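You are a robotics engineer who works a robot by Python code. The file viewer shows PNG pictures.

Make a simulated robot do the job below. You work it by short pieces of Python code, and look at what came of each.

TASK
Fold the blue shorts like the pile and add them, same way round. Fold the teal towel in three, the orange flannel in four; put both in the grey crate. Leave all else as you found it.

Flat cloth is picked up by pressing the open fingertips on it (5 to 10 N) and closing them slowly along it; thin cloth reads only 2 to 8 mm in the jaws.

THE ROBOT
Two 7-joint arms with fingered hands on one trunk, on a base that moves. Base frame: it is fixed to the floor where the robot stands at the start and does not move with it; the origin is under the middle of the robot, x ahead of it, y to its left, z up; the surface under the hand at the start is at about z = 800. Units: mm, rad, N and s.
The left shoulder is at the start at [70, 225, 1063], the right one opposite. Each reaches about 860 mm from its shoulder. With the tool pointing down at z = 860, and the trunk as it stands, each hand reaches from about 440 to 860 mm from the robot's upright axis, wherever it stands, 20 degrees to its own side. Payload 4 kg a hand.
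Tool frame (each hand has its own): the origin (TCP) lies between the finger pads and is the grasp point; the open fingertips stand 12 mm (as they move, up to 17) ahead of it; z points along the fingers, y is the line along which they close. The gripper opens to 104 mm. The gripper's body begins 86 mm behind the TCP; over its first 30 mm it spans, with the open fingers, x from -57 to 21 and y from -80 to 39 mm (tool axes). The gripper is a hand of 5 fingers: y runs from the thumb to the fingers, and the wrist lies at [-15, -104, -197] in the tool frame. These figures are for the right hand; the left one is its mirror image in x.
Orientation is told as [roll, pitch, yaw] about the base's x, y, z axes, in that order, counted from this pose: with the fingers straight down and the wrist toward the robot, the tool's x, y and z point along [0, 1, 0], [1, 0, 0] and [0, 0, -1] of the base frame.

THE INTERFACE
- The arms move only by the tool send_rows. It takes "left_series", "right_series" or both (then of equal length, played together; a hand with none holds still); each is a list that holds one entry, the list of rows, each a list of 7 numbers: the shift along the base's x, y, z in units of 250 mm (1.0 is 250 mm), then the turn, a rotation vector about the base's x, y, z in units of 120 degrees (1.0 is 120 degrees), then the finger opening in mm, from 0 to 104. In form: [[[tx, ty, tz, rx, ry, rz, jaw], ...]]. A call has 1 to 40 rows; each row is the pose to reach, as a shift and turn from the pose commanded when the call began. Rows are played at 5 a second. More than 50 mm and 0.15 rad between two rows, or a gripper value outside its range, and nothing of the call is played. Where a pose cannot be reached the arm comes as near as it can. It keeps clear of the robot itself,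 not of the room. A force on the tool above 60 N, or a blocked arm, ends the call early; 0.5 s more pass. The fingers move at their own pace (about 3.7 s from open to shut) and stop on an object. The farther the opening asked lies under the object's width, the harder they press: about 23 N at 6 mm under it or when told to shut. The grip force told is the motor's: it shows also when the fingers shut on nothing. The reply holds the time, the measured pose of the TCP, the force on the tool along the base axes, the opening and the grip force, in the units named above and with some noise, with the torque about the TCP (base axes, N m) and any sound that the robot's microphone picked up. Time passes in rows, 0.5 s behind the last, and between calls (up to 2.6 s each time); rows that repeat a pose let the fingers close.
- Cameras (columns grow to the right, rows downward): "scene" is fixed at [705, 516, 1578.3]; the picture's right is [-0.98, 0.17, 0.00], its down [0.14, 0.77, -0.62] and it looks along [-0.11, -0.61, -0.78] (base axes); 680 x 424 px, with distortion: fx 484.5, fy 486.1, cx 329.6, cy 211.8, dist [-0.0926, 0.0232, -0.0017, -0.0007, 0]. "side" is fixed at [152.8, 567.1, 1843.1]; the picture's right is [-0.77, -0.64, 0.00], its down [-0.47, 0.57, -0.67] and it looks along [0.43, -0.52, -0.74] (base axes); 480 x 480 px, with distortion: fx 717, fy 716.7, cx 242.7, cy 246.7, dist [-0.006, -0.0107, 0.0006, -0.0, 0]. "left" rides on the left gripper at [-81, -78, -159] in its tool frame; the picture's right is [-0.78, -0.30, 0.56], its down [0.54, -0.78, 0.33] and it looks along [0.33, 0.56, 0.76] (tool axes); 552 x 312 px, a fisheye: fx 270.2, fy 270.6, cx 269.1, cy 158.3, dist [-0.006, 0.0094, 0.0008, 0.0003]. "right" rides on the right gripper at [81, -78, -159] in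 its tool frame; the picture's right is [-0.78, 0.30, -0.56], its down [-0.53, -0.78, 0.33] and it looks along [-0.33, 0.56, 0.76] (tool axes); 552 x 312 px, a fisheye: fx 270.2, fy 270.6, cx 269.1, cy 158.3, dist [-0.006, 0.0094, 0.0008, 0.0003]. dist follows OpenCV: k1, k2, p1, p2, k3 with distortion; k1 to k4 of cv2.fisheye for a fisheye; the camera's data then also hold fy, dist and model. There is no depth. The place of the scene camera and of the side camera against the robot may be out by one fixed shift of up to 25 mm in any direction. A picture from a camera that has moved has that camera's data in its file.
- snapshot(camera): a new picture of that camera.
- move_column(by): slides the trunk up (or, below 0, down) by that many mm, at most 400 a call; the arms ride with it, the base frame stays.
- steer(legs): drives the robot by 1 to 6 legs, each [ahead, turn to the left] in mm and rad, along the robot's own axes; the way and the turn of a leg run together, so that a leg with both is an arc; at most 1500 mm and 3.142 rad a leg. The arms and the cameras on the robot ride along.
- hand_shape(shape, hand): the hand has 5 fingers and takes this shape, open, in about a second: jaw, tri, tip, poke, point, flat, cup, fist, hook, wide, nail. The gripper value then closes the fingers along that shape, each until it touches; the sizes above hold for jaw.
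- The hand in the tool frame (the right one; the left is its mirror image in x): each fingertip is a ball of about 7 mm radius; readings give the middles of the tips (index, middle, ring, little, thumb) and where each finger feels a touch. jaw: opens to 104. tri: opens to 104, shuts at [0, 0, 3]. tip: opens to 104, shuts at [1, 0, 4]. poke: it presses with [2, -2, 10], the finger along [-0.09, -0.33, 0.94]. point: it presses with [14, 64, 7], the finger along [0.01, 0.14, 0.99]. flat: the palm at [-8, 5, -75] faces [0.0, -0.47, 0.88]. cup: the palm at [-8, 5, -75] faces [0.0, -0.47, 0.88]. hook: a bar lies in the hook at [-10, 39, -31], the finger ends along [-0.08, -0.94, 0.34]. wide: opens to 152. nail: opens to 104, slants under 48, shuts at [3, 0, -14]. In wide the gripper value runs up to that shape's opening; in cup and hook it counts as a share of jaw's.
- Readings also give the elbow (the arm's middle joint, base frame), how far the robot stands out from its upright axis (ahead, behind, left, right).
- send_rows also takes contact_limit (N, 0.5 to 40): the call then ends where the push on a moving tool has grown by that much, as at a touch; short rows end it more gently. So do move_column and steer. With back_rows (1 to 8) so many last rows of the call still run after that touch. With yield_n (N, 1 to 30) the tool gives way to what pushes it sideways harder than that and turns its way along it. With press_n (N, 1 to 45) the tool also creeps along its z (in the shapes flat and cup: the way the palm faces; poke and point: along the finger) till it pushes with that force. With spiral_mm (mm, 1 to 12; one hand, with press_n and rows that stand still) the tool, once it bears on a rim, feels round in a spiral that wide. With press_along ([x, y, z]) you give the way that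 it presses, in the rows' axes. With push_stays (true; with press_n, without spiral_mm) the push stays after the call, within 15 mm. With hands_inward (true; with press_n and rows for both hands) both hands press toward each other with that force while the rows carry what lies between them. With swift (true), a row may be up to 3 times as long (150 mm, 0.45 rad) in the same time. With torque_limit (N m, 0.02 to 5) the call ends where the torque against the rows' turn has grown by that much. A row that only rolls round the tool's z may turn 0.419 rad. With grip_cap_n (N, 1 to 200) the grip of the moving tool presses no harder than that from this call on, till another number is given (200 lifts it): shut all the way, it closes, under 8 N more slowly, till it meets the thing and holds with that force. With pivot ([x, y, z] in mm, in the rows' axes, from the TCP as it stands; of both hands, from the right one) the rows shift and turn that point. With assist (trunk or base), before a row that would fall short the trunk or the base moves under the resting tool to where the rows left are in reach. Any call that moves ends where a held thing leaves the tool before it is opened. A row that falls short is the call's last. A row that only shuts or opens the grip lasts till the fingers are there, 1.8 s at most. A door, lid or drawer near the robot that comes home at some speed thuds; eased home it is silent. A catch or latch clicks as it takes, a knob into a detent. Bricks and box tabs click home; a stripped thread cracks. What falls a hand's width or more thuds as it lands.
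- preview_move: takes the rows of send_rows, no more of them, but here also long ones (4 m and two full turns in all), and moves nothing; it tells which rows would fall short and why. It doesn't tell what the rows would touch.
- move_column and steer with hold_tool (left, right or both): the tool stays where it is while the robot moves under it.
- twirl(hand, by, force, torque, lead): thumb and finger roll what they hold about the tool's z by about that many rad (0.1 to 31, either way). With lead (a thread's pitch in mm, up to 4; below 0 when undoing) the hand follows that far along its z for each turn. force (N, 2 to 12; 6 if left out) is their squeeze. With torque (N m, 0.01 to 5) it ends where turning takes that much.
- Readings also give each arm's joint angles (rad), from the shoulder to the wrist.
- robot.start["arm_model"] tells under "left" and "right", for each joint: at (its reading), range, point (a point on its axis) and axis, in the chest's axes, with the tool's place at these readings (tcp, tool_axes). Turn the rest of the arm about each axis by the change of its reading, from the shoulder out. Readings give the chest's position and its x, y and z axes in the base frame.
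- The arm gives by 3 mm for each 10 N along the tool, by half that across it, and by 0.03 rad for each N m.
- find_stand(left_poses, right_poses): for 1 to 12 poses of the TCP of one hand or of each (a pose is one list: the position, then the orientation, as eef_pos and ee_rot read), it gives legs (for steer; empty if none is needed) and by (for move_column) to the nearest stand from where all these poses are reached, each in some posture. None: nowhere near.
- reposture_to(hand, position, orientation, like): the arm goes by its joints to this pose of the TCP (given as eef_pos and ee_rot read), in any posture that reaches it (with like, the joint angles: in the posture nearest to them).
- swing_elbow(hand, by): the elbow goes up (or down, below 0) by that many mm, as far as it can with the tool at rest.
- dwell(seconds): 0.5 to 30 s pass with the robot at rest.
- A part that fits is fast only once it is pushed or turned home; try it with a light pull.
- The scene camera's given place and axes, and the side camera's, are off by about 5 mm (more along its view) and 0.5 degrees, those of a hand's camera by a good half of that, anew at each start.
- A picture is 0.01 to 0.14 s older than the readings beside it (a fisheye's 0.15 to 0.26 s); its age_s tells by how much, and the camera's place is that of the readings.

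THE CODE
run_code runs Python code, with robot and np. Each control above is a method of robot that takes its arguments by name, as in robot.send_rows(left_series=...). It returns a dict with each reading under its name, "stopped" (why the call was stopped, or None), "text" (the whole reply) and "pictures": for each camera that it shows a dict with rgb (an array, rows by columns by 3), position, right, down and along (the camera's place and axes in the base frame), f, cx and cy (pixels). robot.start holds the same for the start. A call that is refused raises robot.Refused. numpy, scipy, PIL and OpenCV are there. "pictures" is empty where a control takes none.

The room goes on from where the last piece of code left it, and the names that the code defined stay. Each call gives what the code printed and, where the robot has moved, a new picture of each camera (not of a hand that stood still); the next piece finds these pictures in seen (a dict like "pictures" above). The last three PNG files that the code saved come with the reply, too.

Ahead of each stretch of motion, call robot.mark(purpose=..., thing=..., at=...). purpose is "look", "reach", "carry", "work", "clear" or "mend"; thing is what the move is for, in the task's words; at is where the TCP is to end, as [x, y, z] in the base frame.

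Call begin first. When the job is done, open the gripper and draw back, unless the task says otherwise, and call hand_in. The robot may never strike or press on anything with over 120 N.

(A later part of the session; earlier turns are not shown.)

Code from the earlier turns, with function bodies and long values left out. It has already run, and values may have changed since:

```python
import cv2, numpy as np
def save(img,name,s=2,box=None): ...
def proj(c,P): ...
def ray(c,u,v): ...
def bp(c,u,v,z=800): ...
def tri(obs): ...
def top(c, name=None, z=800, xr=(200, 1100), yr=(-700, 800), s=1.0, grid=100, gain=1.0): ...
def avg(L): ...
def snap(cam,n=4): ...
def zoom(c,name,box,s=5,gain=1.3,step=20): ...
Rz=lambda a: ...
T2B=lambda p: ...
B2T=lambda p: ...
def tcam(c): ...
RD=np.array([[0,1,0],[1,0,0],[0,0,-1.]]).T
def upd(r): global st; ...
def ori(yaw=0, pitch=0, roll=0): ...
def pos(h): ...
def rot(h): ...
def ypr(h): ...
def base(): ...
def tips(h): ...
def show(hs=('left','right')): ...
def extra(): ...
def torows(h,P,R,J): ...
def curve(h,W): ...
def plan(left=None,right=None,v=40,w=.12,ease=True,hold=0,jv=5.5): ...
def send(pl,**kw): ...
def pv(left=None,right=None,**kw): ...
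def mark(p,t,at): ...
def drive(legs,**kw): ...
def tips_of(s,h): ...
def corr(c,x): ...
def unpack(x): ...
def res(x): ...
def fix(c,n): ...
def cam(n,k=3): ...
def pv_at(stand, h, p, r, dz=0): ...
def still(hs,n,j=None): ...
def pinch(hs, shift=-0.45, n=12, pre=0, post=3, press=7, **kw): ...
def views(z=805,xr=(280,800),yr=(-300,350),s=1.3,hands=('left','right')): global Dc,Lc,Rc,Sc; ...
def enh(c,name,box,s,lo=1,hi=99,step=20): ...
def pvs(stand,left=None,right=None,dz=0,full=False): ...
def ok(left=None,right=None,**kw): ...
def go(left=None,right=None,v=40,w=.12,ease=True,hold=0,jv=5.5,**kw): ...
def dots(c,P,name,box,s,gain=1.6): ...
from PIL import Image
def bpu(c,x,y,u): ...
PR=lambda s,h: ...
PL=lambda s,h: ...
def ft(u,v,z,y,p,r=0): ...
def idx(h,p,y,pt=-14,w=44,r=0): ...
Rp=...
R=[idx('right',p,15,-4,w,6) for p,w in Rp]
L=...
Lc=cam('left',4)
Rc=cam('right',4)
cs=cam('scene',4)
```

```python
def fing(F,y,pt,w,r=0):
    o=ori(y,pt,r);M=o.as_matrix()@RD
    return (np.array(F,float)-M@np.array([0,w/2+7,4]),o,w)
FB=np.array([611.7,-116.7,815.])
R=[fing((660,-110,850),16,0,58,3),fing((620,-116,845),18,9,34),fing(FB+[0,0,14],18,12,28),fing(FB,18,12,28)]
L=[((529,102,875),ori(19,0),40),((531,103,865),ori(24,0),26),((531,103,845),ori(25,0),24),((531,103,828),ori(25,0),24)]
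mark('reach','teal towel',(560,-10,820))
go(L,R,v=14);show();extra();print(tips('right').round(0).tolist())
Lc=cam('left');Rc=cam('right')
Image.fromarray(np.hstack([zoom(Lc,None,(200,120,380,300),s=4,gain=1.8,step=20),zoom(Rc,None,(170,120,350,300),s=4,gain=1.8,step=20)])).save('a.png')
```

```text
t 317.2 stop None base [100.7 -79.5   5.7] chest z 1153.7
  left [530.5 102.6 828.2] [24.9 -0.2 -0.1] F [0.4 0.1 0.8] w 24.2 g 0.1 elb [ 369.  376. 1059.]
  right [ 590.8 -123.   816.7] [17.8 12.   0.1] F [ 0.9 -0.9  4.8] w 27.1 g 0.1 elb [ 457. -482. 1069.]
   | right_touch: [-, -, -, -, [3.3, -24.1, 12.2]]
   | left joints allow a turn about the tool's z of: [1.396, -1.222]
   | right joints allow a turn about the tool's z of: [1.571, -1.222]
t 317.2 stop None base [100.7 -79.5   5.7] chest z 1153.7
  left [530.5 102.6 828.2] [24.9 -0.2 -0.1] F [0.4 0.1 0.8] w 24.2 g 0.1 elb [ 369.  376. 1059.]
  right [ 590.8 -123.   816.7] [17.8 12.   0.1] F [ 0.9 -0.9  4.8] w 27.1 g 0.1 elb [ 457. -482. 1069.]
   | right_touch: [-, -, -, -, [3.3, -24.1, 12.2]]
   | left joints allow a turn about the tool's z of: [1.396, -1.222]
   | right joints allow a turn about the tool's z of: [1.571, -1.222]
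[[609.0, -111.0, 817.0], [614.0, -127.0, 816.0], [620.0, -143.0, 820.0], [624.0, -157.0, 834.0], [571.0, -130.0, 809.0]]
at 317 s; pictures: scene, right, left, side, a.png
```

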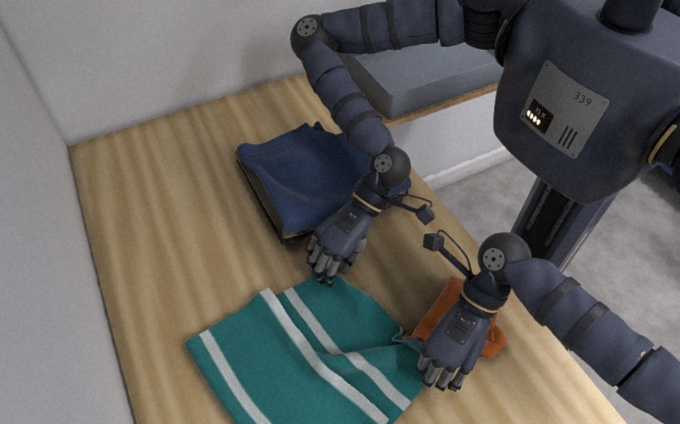

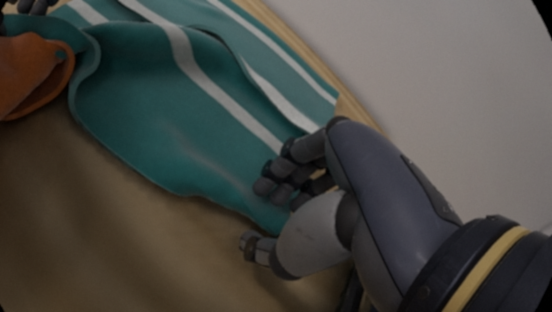

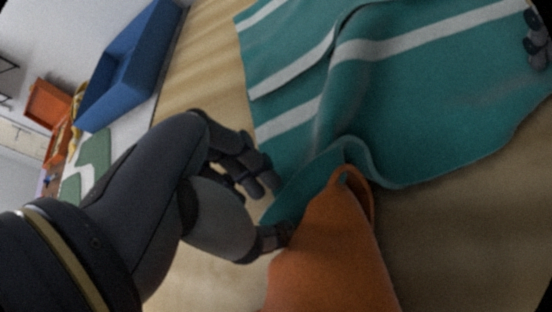

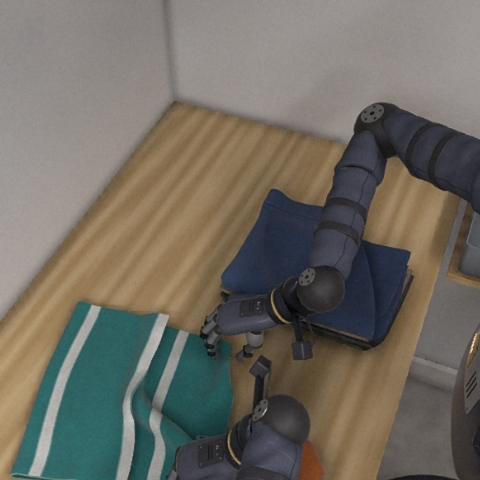

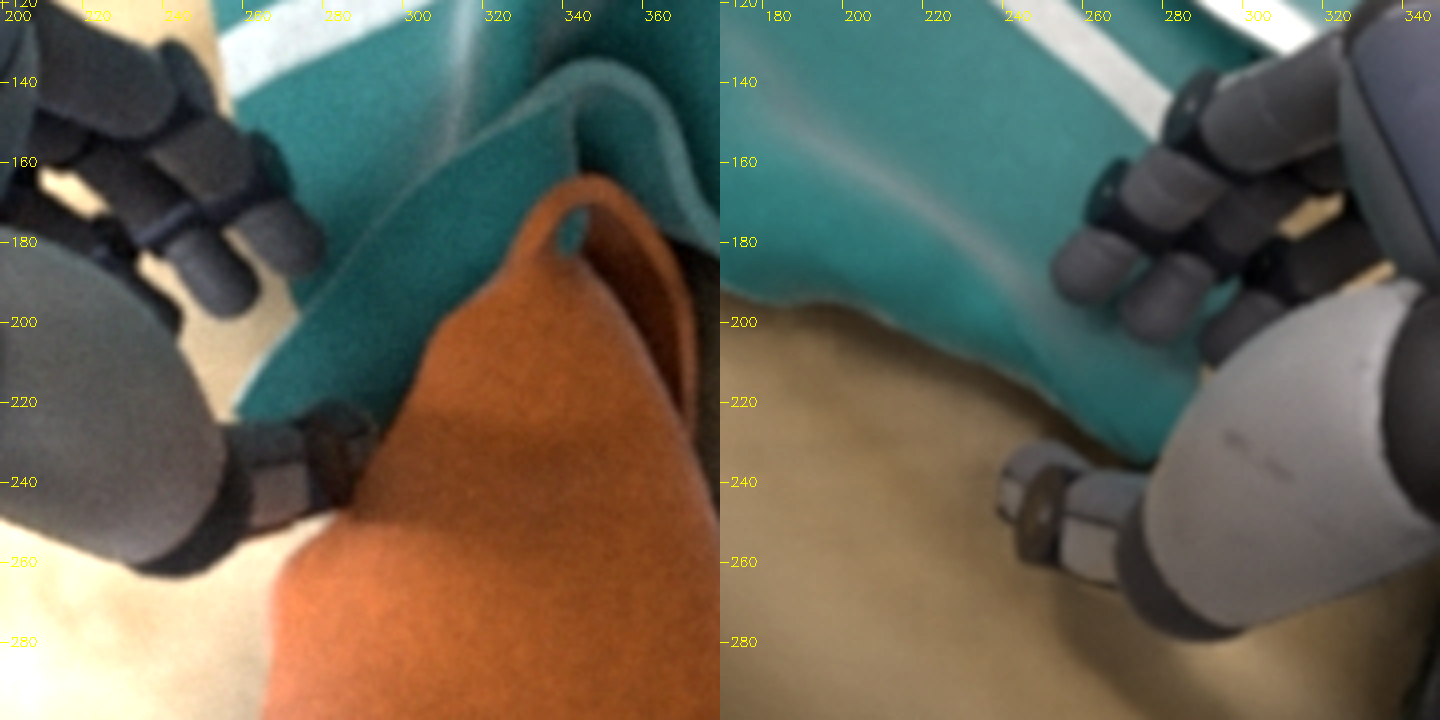

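```python
seq=[(24,8,815),(19,9,814.5),(15,5,814.5),(11,-2,814.5),(7,-8,815),(3,-10,816),(0,-10,817),(0,-10,817),(0,-10,817),(0,-10,817)]
W=[fing((611.5,-116.8,z),18,p,w) for w,p,z in seq]
rr=torows('right',[w[0] for w in W],[w[1] for w in W],[w[2] for w in W])
lr=[[0,0,0,0,0,0,float(j)] for j in (20,16,12,8,4,0,0,0,0,0)]
mark('work','teal towel',(565,-10,820))
send({'left_series':[lr],'right_series':[rr]});show();extra();print(tips('right').round(0).tolist())
Lc=cam('left');Rc=cam('right')
Image.fromarray(np.hstack([zoom(Lc,None,(200,120,380,300),s=4,gain=1.8,step=20),zoom(Rc,None,(170,120,350,300),s=4,gain=1.8,step=20)])).save('a.png')
```

```text
t 319.6 stop None base [100.7 -79.5   5.7] chest z 1153.8
  left [530.7 102.7 828.2] [25.  -0.2 -0.1] F [ 1.3 -0.2  0.7] w 0.0 g 23.1 elb [ 369.  376. 1059.]
  right [ 606.1 -119.7  820.8] [ 18.2 -10.1  -0.1] F [-1.4  0.9  0.5] w 5.3 g 23.2 elb [ 485. -450. 1107.]
   | left_mean force: [1.28, 0.19, 0.73]
   | right_mean force: [-1.63, 0.03, -0.16]
   | left joints allow a turn about the tool's z of: [1.396, -1.222]
   | right joints allow a turn about the tool's z of: [2.094, -3.665]
[[612.0, -109.0, 815.0], [618.0, -127.0, 816.0], [619.0, -145.0, 819.0], [629.0, -157.0, 831.0], [604.0, -121.0, 821.0]]
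at 320 s; pictures: scene, right, left, side, a.png
```

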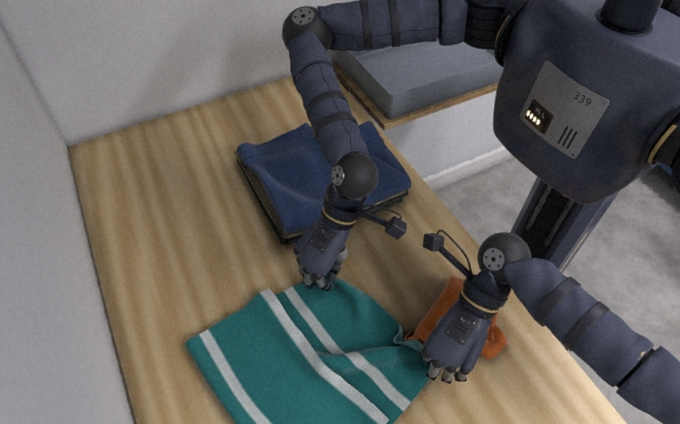

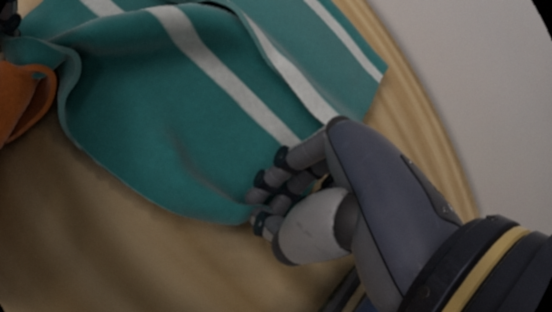

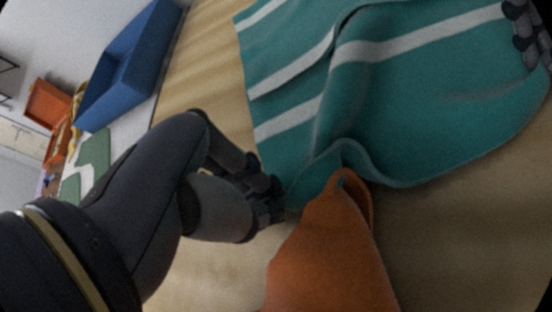

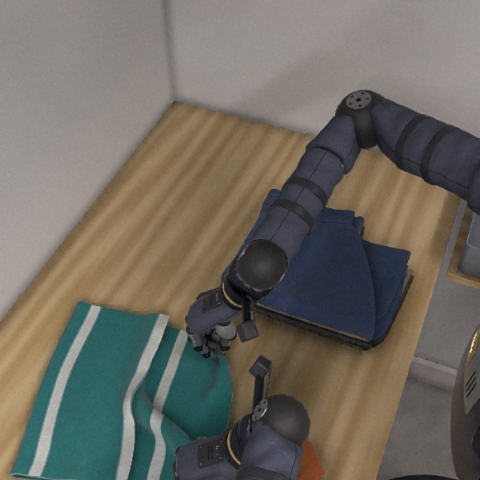

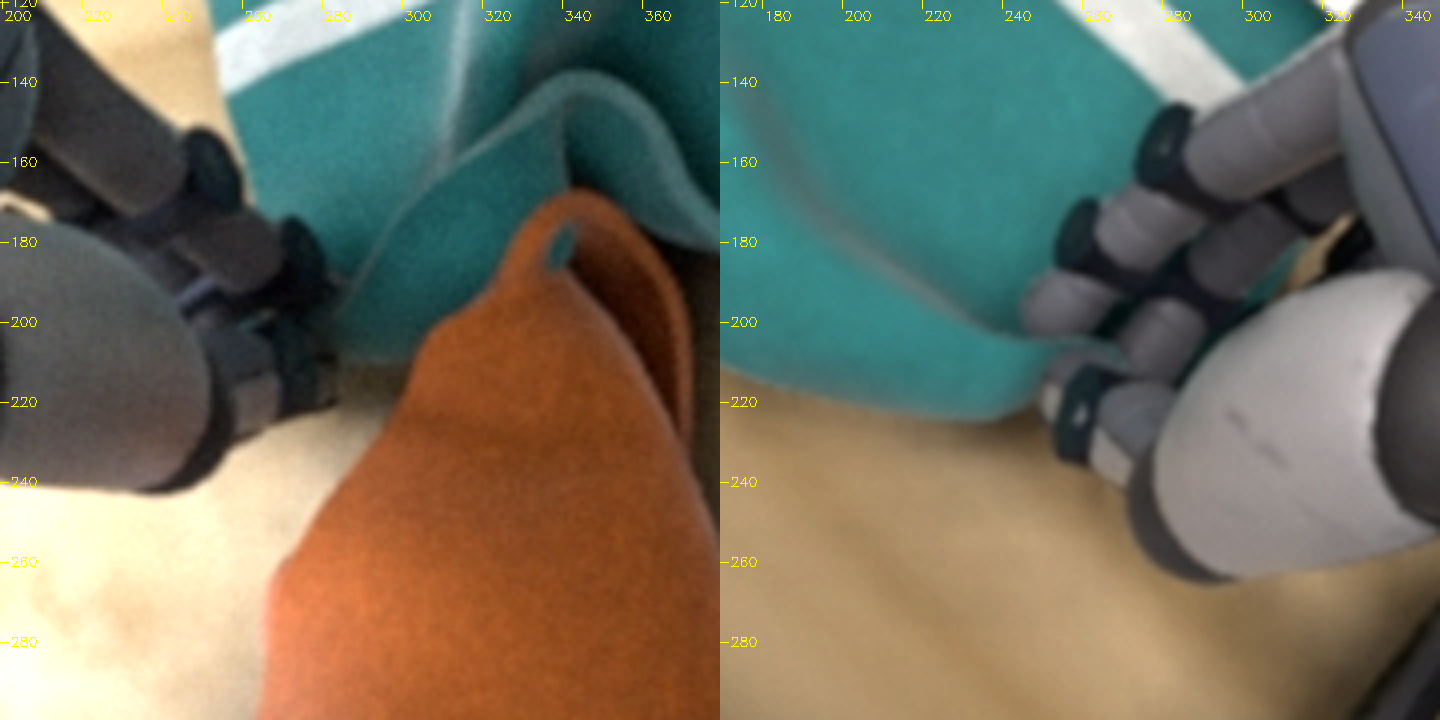

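```python
def arcp(C,d,r,phi,out,zb=812):
    d=np.array(d);n=np.array([-d[1],d[0]]);p=np.array(C)-d*r*np.cos(np.radians(phi))+n*out
    return (p[0],p[1],zb+r*np.sin(np.radians(phi)))
AL=lambda r,phi,out:arcp((640,130),(.955,.297),r,phi,out);AR=lambda r,phi,out:arcp((707,-116),(.996,.084),r,phi,-out)
L=[(AL(132,18,14),ori(18,0),0),(AL(134,52,14),ori(12,0),0),(AL(134,88,12),ori(10,0),0)]
R=[(AR(112,18,20),ori(18,-6),0),(AR(116,52,18),ori(17,-2),0),(AR(116,88,14),ori(16,0),0)]
print([(np.round(a[0]).tolist(),np.round(b[0]).tolist(),round(np.linalg.norm(np.subtract(a[0],b[0])))) for a,b in zip(L,R)])
mark('work','teal towel',(670,5,935))
go(L,R,v=18);show()
views(z=812,xr=(400,920),yr=(-200,240),s=1.4,hands=())
Image.fromarray(np.hstack([zoom(Lc,None,(200,0,552,312),s=2,gain=1.7,step=40),zoom(Rc,None,(0,0,352,312),s=2,gain=1.7,step=40)])).save('b.png')
```

```text
[([516.0, 106.0, 853.0], [603.0, -145.0, 847.0], 266), ([557.0, 119.0, 918.0], [637.0, -140.0, 903.0], 271), ([632.0, 140.0, 946.0], [704.0, -130.0, 928.0], 280)]
t 322.9 stop None base [100.7 -79.5   5.7] chest z 1151.7
  left [632.  139.6 945.7] [10.   0.3 -0.1] F [ 0.5 -1.7 -0.2] w 0.0 g 23.4 elb [ 361.  400. 1130.]
  right [ 704.  -129.5  927.6] [16.  -0.   0.2] F [-1.1  0.5 -0.2] w 5.1 g 23.1 elb [ 485. -457. 1153.]
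   | left joints allow a turn about the tool's z of: [3.84, -2.269]
   | right joints allow a turn about the tool's z of: [2.618, -2.618]
t 322.9 stop None base [100.7 -79.5   5.7] chest z 1151.7
  left [632.  139.6 945.7] [10.   0.3 -0.1] F [ 0.5 -1.7 -0.2] w 0.0 g 23.4 elb [ 361.  400. 1130.]
  right [ 704.  -129.5  927.6] [16.  -0.   0.2] F [-1.1  0.5 -0.2] w 5.1 g 23.1 elb [ 485. -457. 1153.]
at 324 s; pictures: scene, right, left, side, a.png, b.png
```

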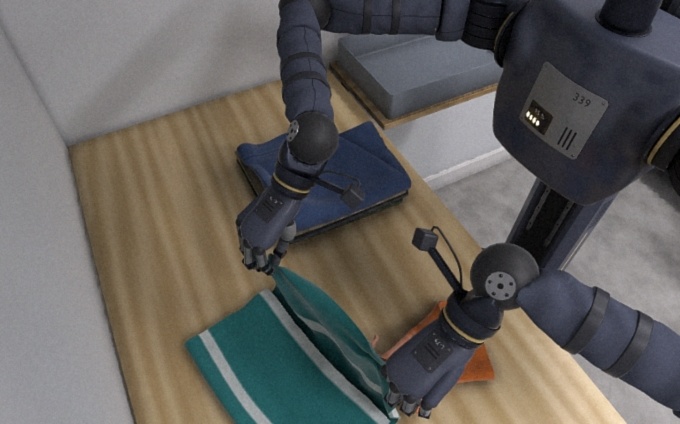

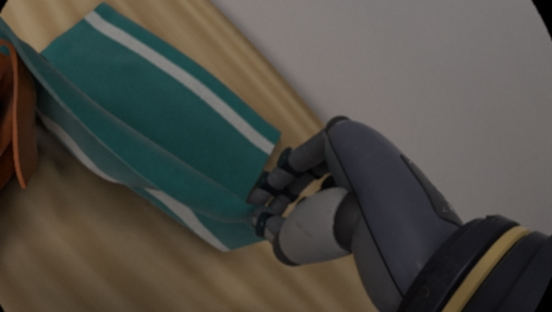

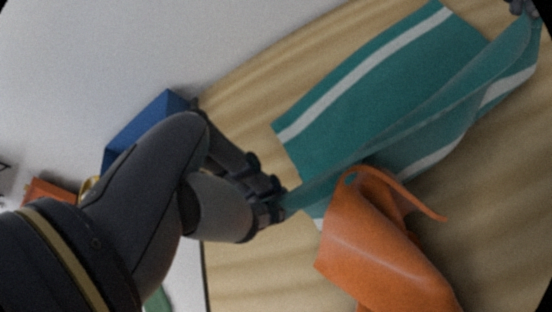

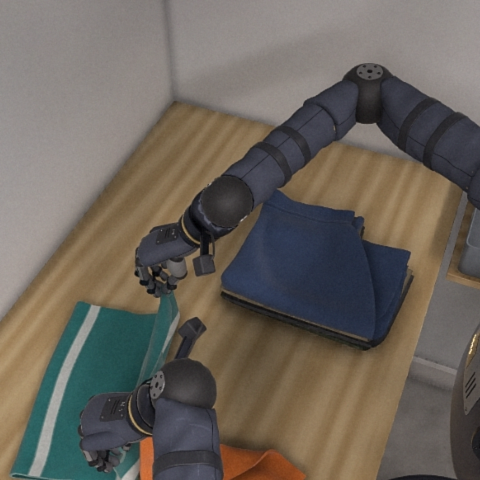

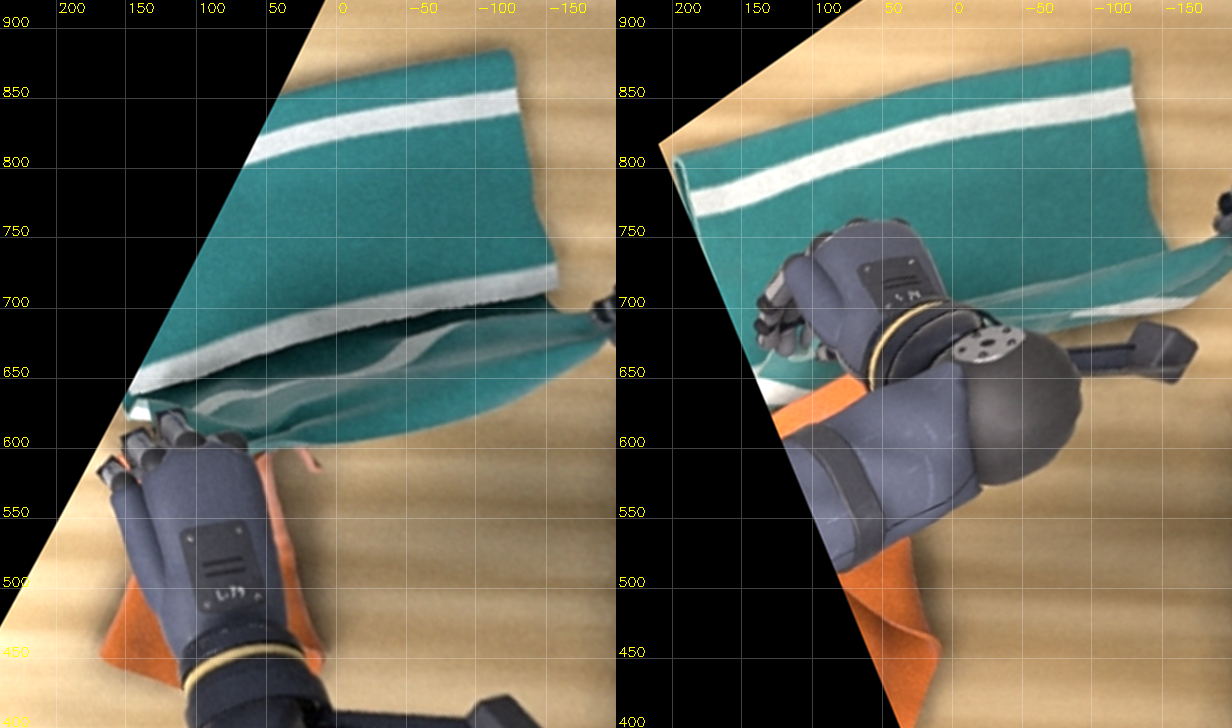

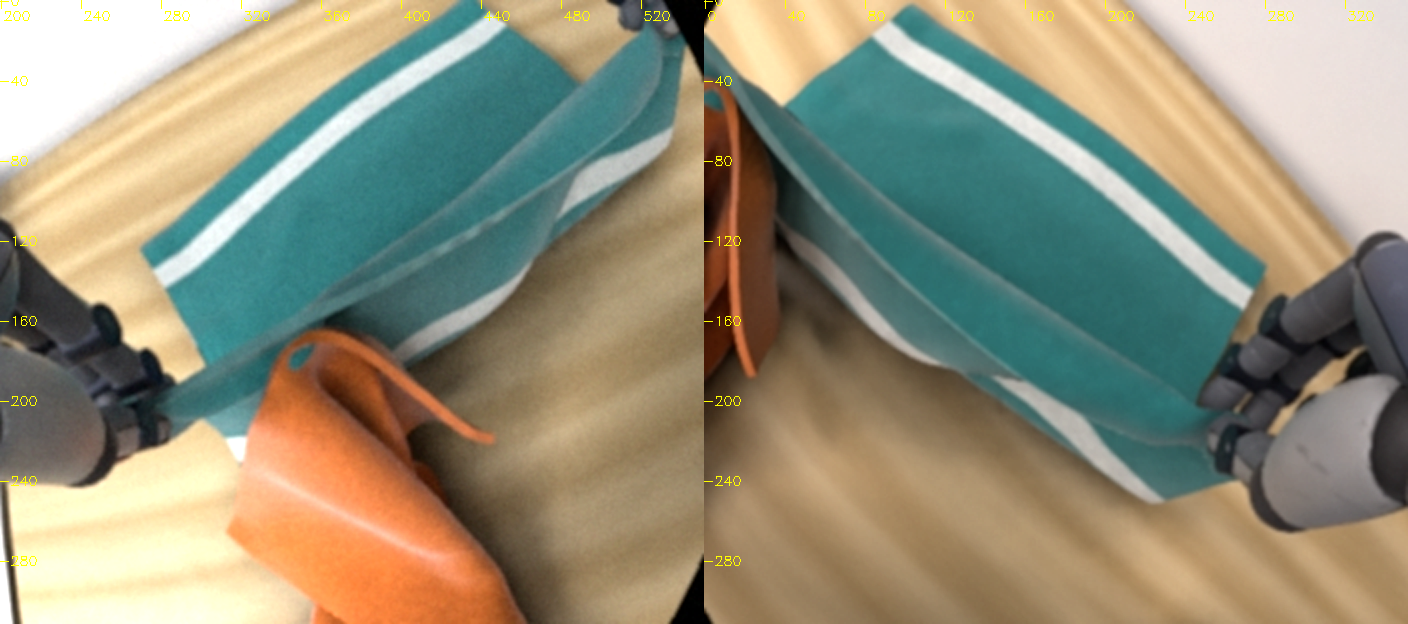

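```python
L=[(AL(136,122,7),ori(11,-4),0),(AL(140,152,3),ori(12,-8),0),(AL(142,170,2),ori(12,-10),0)]
R=[(AR(119,122,8),ori(15,-4),0),(AR(123,152,3),ori(14,-8),0),(AR(126,168,1),ori(14,-10),0)]
print([(np.round(a[0]).tolist(),np.round(b[0]).tolist(),round(np.linalg.norm(np.subtract(a[0],b[0])))) for a,b in zip(L,R)])
mark('work','teal towel',(800,30,837))
go(L,R,v=16);show()
views(z=818,xr=(480,920),yr=(-200,240),s=1.55)
```

```text
[([707.0, 158.0, 927.0], [770.0, -119.0, 913.0], 284), ([757.0, 170.0, 878.0], [815.0, -110.0, 870.0], 286), ([773.0, 173.0, 837.0], [830.0, -107.0, 838.0], 286)]
t 326.9 stop None base [100.7 -79.5   5.7] chest z 1154.1
  left [772.9 172.8 837.1] [11.8 -9.9  0. ] F [ 0.8 -1.5  1.2] w 0.0 g 23.3 elb [ 428.  312. 1091.]
  right [ 829.4 -106.   837.7] [14.2 -9.8  0.3] F [-1.8  3.  -0.1] w 5.1 g 22.8 elb [ 520. -320. 1105.]
   | left joints allow a turn about the tool's z of: [1.222, -1.047]
   | right joints allow a turn about the tool's z of: [0.873, -0.698]
t 326.9 stop None base [100.7 -79.5   5.7] chest z 1154.1
  left [772.9 172.8 837.1] [11.8 -9.9  0. ] F [ 0.8 -1.5  1.2] w 0.0 g 23.3 elb [ 428.  312. 1091.]
  right [ 829.4 -106.   837.7] [14.2 -9.8  0.3] F [-1.8  3.  -0.1] w 5.1 g 22.8 elb [ 520. -320. 1105.]
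at 327 s; pictures: scene, right, left, side, a.png, b.png
```

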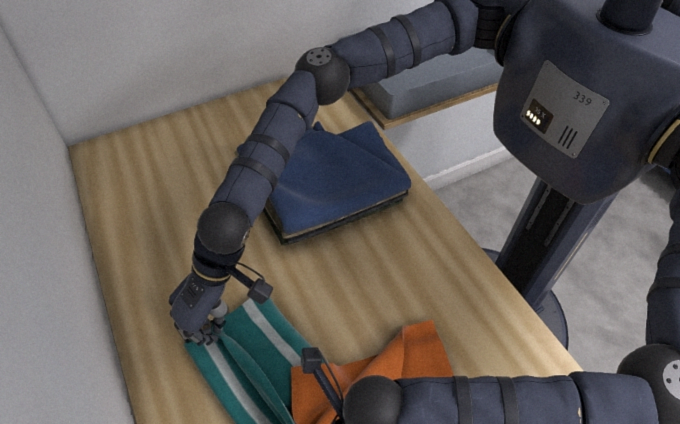

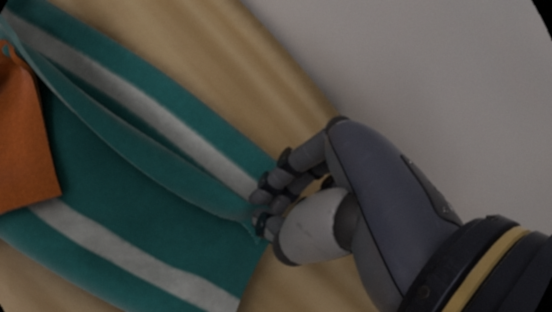

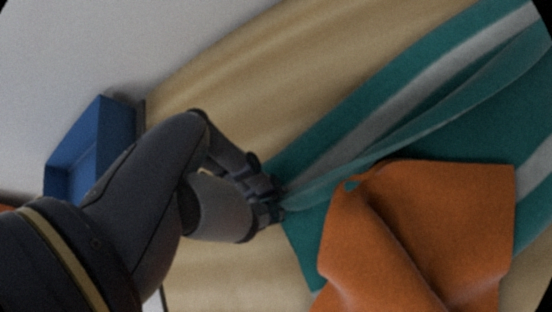

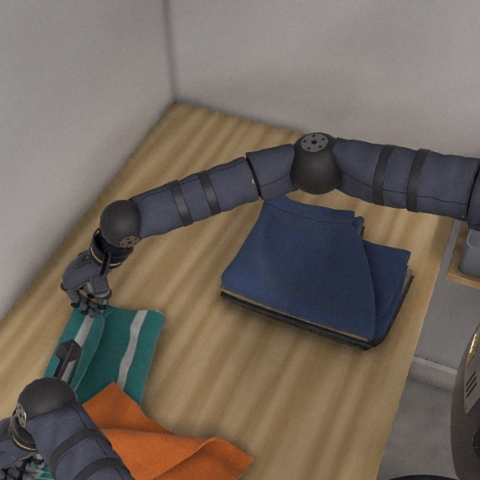

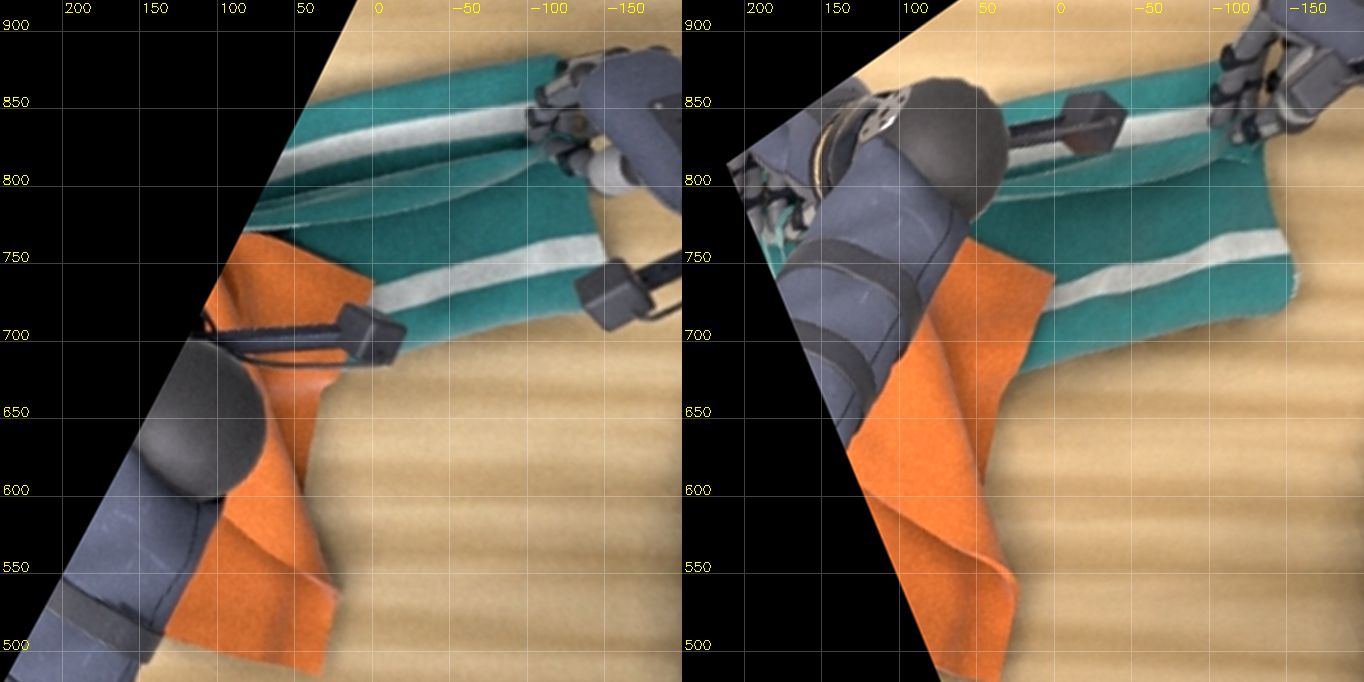

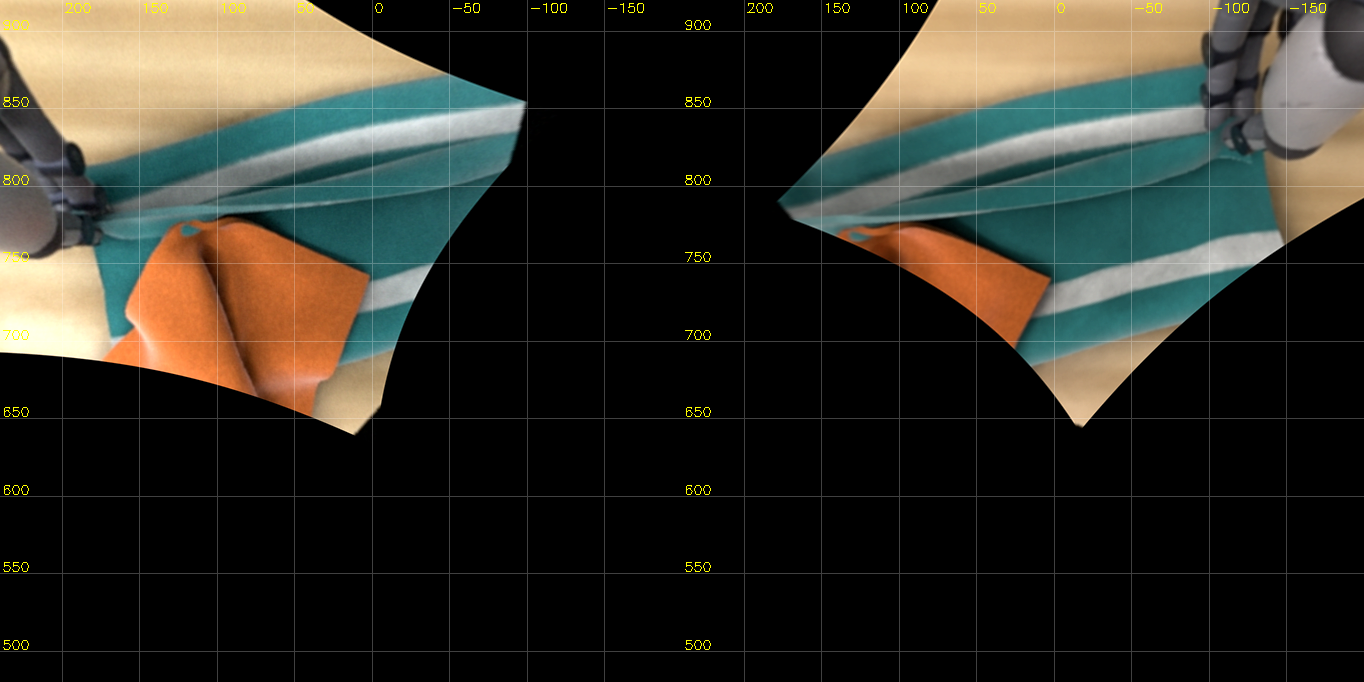

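```python
mark('clear','teal towel',(830,35,845))
L=[((778,174,833),ori(12,-8),6),((800,180,834),ori(12,-2),30),((818,186,838),ori(12,2),36)]
R=[((833,-106,834),ori(14,-8),8),((848,-103,836),ori(14,-2),30),((846,-103,846),ori(14,4),40)]
go(L,R,v=8);show()
print(tips('left').round(0).tolist(),tips('right').round(0).tolist())
views(z=820,xr=(620,920),yr=(-200,240),s=1.55)
Image.fromarray(np.hstack([zoom(Lc,None,(200,0,552,312),s=2,gain=1.7,step=40),zoom(Rc,None,(0,0,352,312),s=2,gain=1.7,step=40)])).save('c.png')
```

```text
t 329.5 stop None base [100.7 -79.5   5.7] chest z 1154.0
  left [818.4 186.8 837.3] [12.1  1.8  0.1] F [0.1 0.3 0. ] w 35.9 g 0.2 elb [ 429.  307. 1083.]
  right [ 846.5 -104.4  846.1] [13.6  3.8 -0.3] F [ 1.6  0.2 -1.7] w 40.0 g 0.1 elb [ 516. -355. 1105.]
   | left joints allow a turn about the tool's z of: [1.047, -1.047]
   | right joints allow a turn about the tool's z of: [1.222, -1.047]
t 329.5 stop None base [100.7 -79.5   5.7] chest z 1154.0
  left [818.4 186.8 837.3] [12.1  1.8  0.1] F [0.1 0.3 0. ] w 35.9 g 0.2 elb [ 429.  307. 1083.]
  right [ 846.5 -104.4  846.1] [13.6  3.8 -0.3] F [ 1.6  0.2 -1.7] w 40.0 g 0.1 elb [ 516. -355. 1105.]
[[844.0, 186.0, 834.0], [841.0, 202.0, 834.0], [837.0, 220.0, 838.0], [835.0, 235.0, 851.0], [793.0, 181.0, 834.0]] [[872.0, -92.0, 844.0], [876.0, -110.0, 844.0], [880.0, -125.0, 846.0], [883.0, -139.0, 861.0], [819.0, -112.0, 840.0]]
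at 330 s; pictures: scene, right, left, side, a.png, b.png, c.png
```

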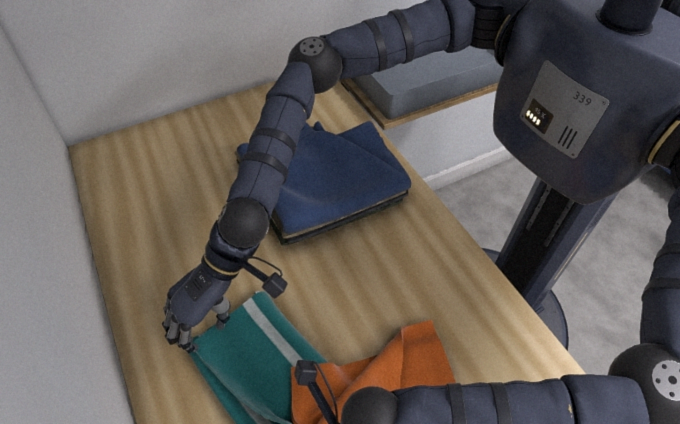

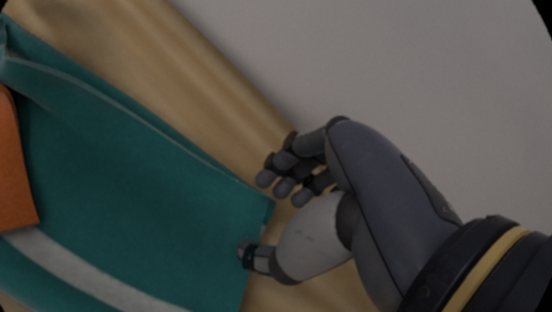

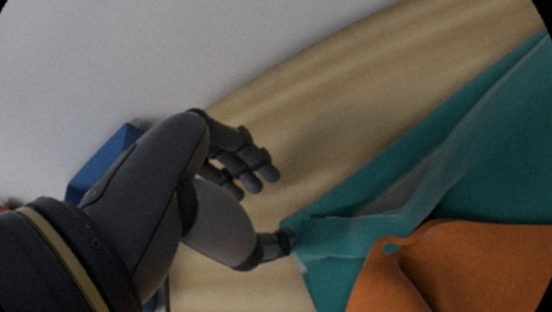

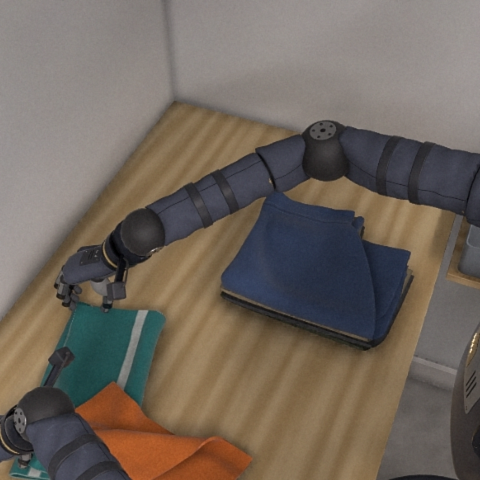

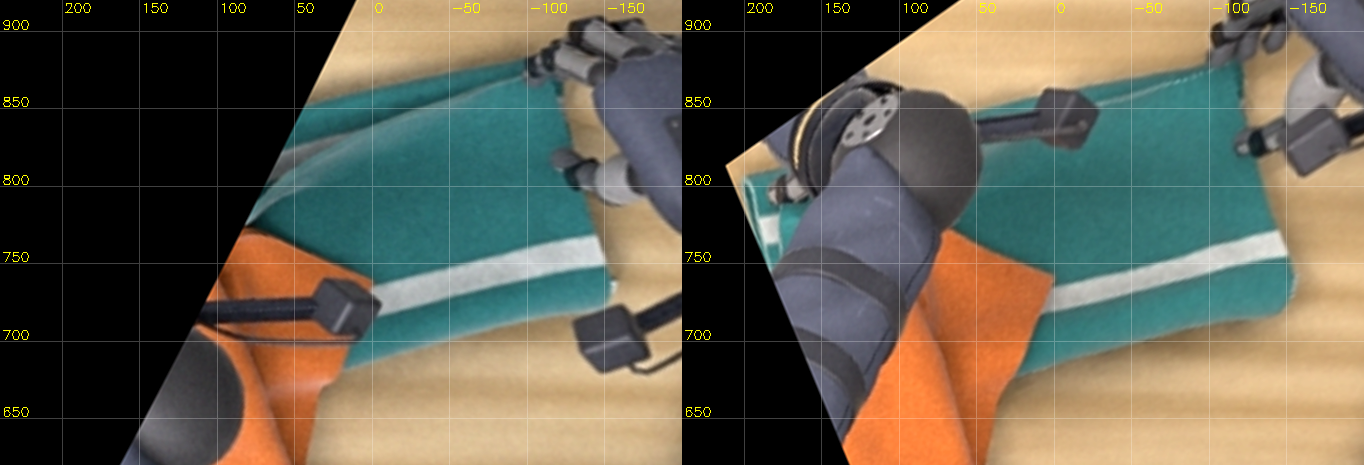

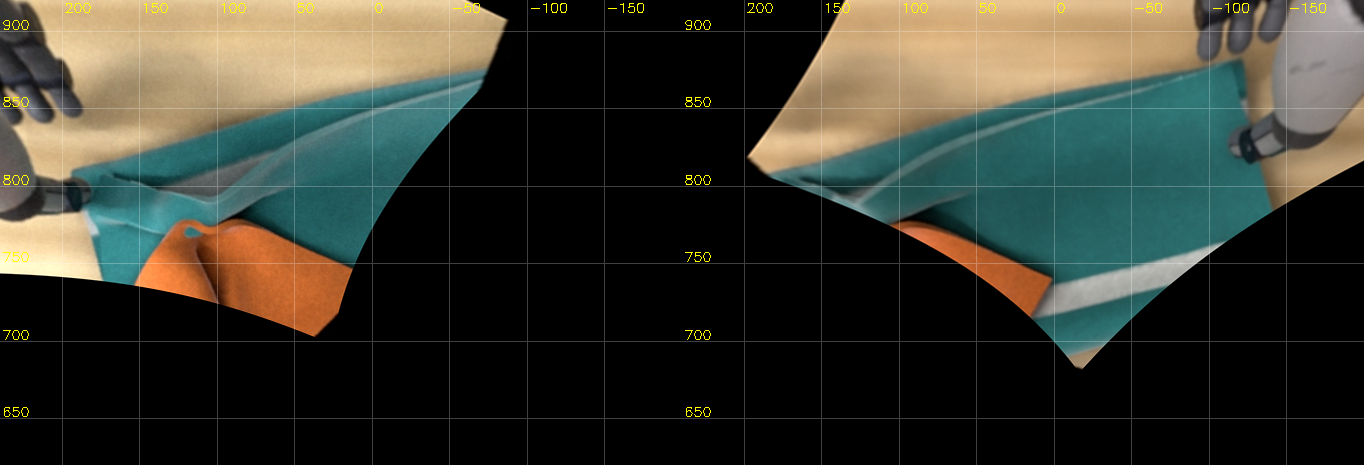

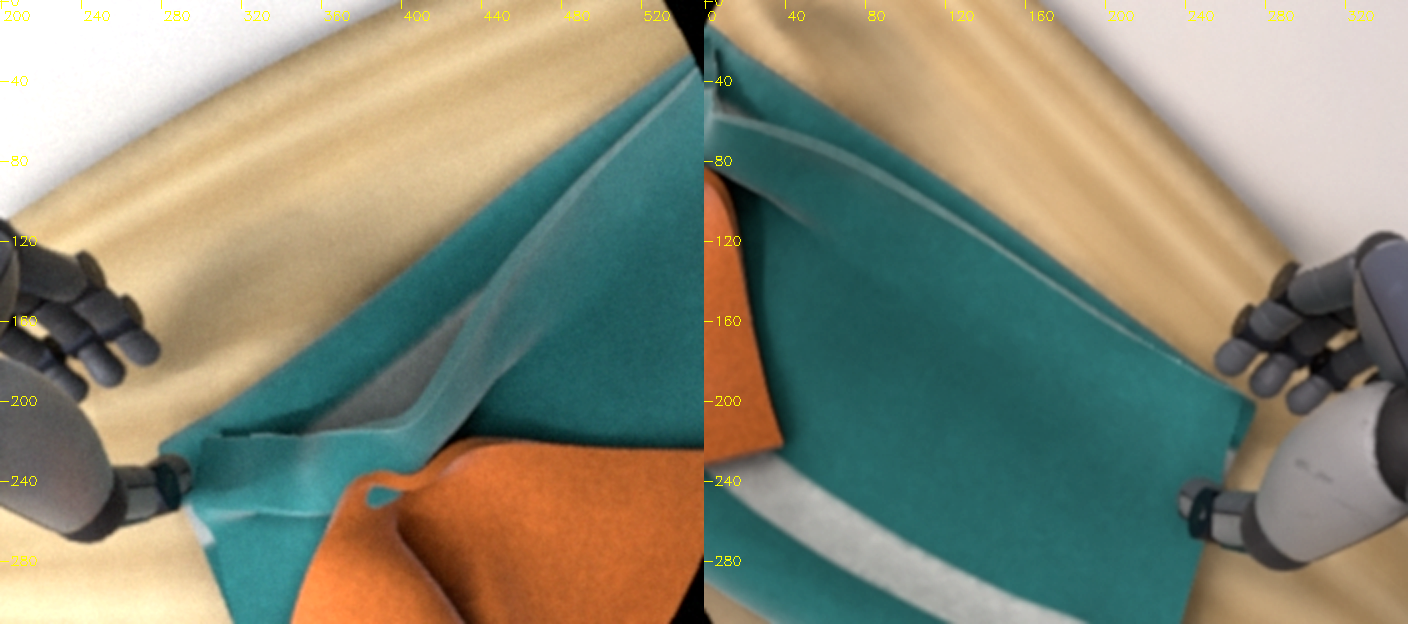

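```python
Lc0=Lc
def thumb(T,y,pt,w,r=0):
    o=ori(y,pt,r);M=o.as_matrix()@RD
    return (np.array(T,float)-M@np.array([0,-(w/2+8),2.5]),o,w)
L=[thumb((790,170,862),12,10,38),thumb((768,125,872),10,20,40)]
R=[((800,-100,885),ori(16,4),42),((660,-70,915),ori(20,5),46)]
mark('mend','orange flannel snagged on teal towel',(795,128,882))
go(L,R,v=25);show()
Lc=cam('left',4);Rc=cam('right',4);cs=cam('scene',4);cd=cam('side',4)
zoom(Lc,'a.png',(180,120,460,312),s=4.5,gain=1.6,step=20)
zoom(Rc,'b.png',(0,0,320,312),s=3.2,gain=1.6,step=20)
Image.fromarray(np.hstack([top(c,None,z=810,xr=(420,900),yr=(-80,280),s=1.9,grid=50,gain=1.5) for c in (cs,cd)])).save('c.png')
```

```text
t 332.6 stop None base [100.7 -79.5   5.7] chest z 1153.9
  left [792.5 129.6 884.5] [10.3 20.2  0.1] F [-0.1  1.  -0.7] w 39.6 g 0.1 elb [ 412.  334. 1080.]
  right [660.1 -70.3 915.3] [20.   5.3 -0.2] F [ 1.7  0.3 -1. ] w 45.3 g 0.0 elb [ 499. -428. 1148.]
   | left joints allow a turn about the tool's z of: [0.873, -1.92]
   | right joints allow a turn about the tool's z of: [2.094, -3.665]
t 332.6 stop None base [100.7 -79.5   5.7] chest z 1153.9
  left [792.5 129.6 884.5] [10.3 20.2  0.1] F [-0.1  1.  -0.7] w 39.6 g 0.1 elb [ 412.  334. 1080.]
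  right [660.1 -70.3 915.3] [20.   5.3 -0.2] F [ 1.7  0.3 -1. ] w 45.3 g 0.0 elb [ 499. -428. 1148.]
at 333 s; pictures: scene, right, left, side, a.png, b.png, c.png
```

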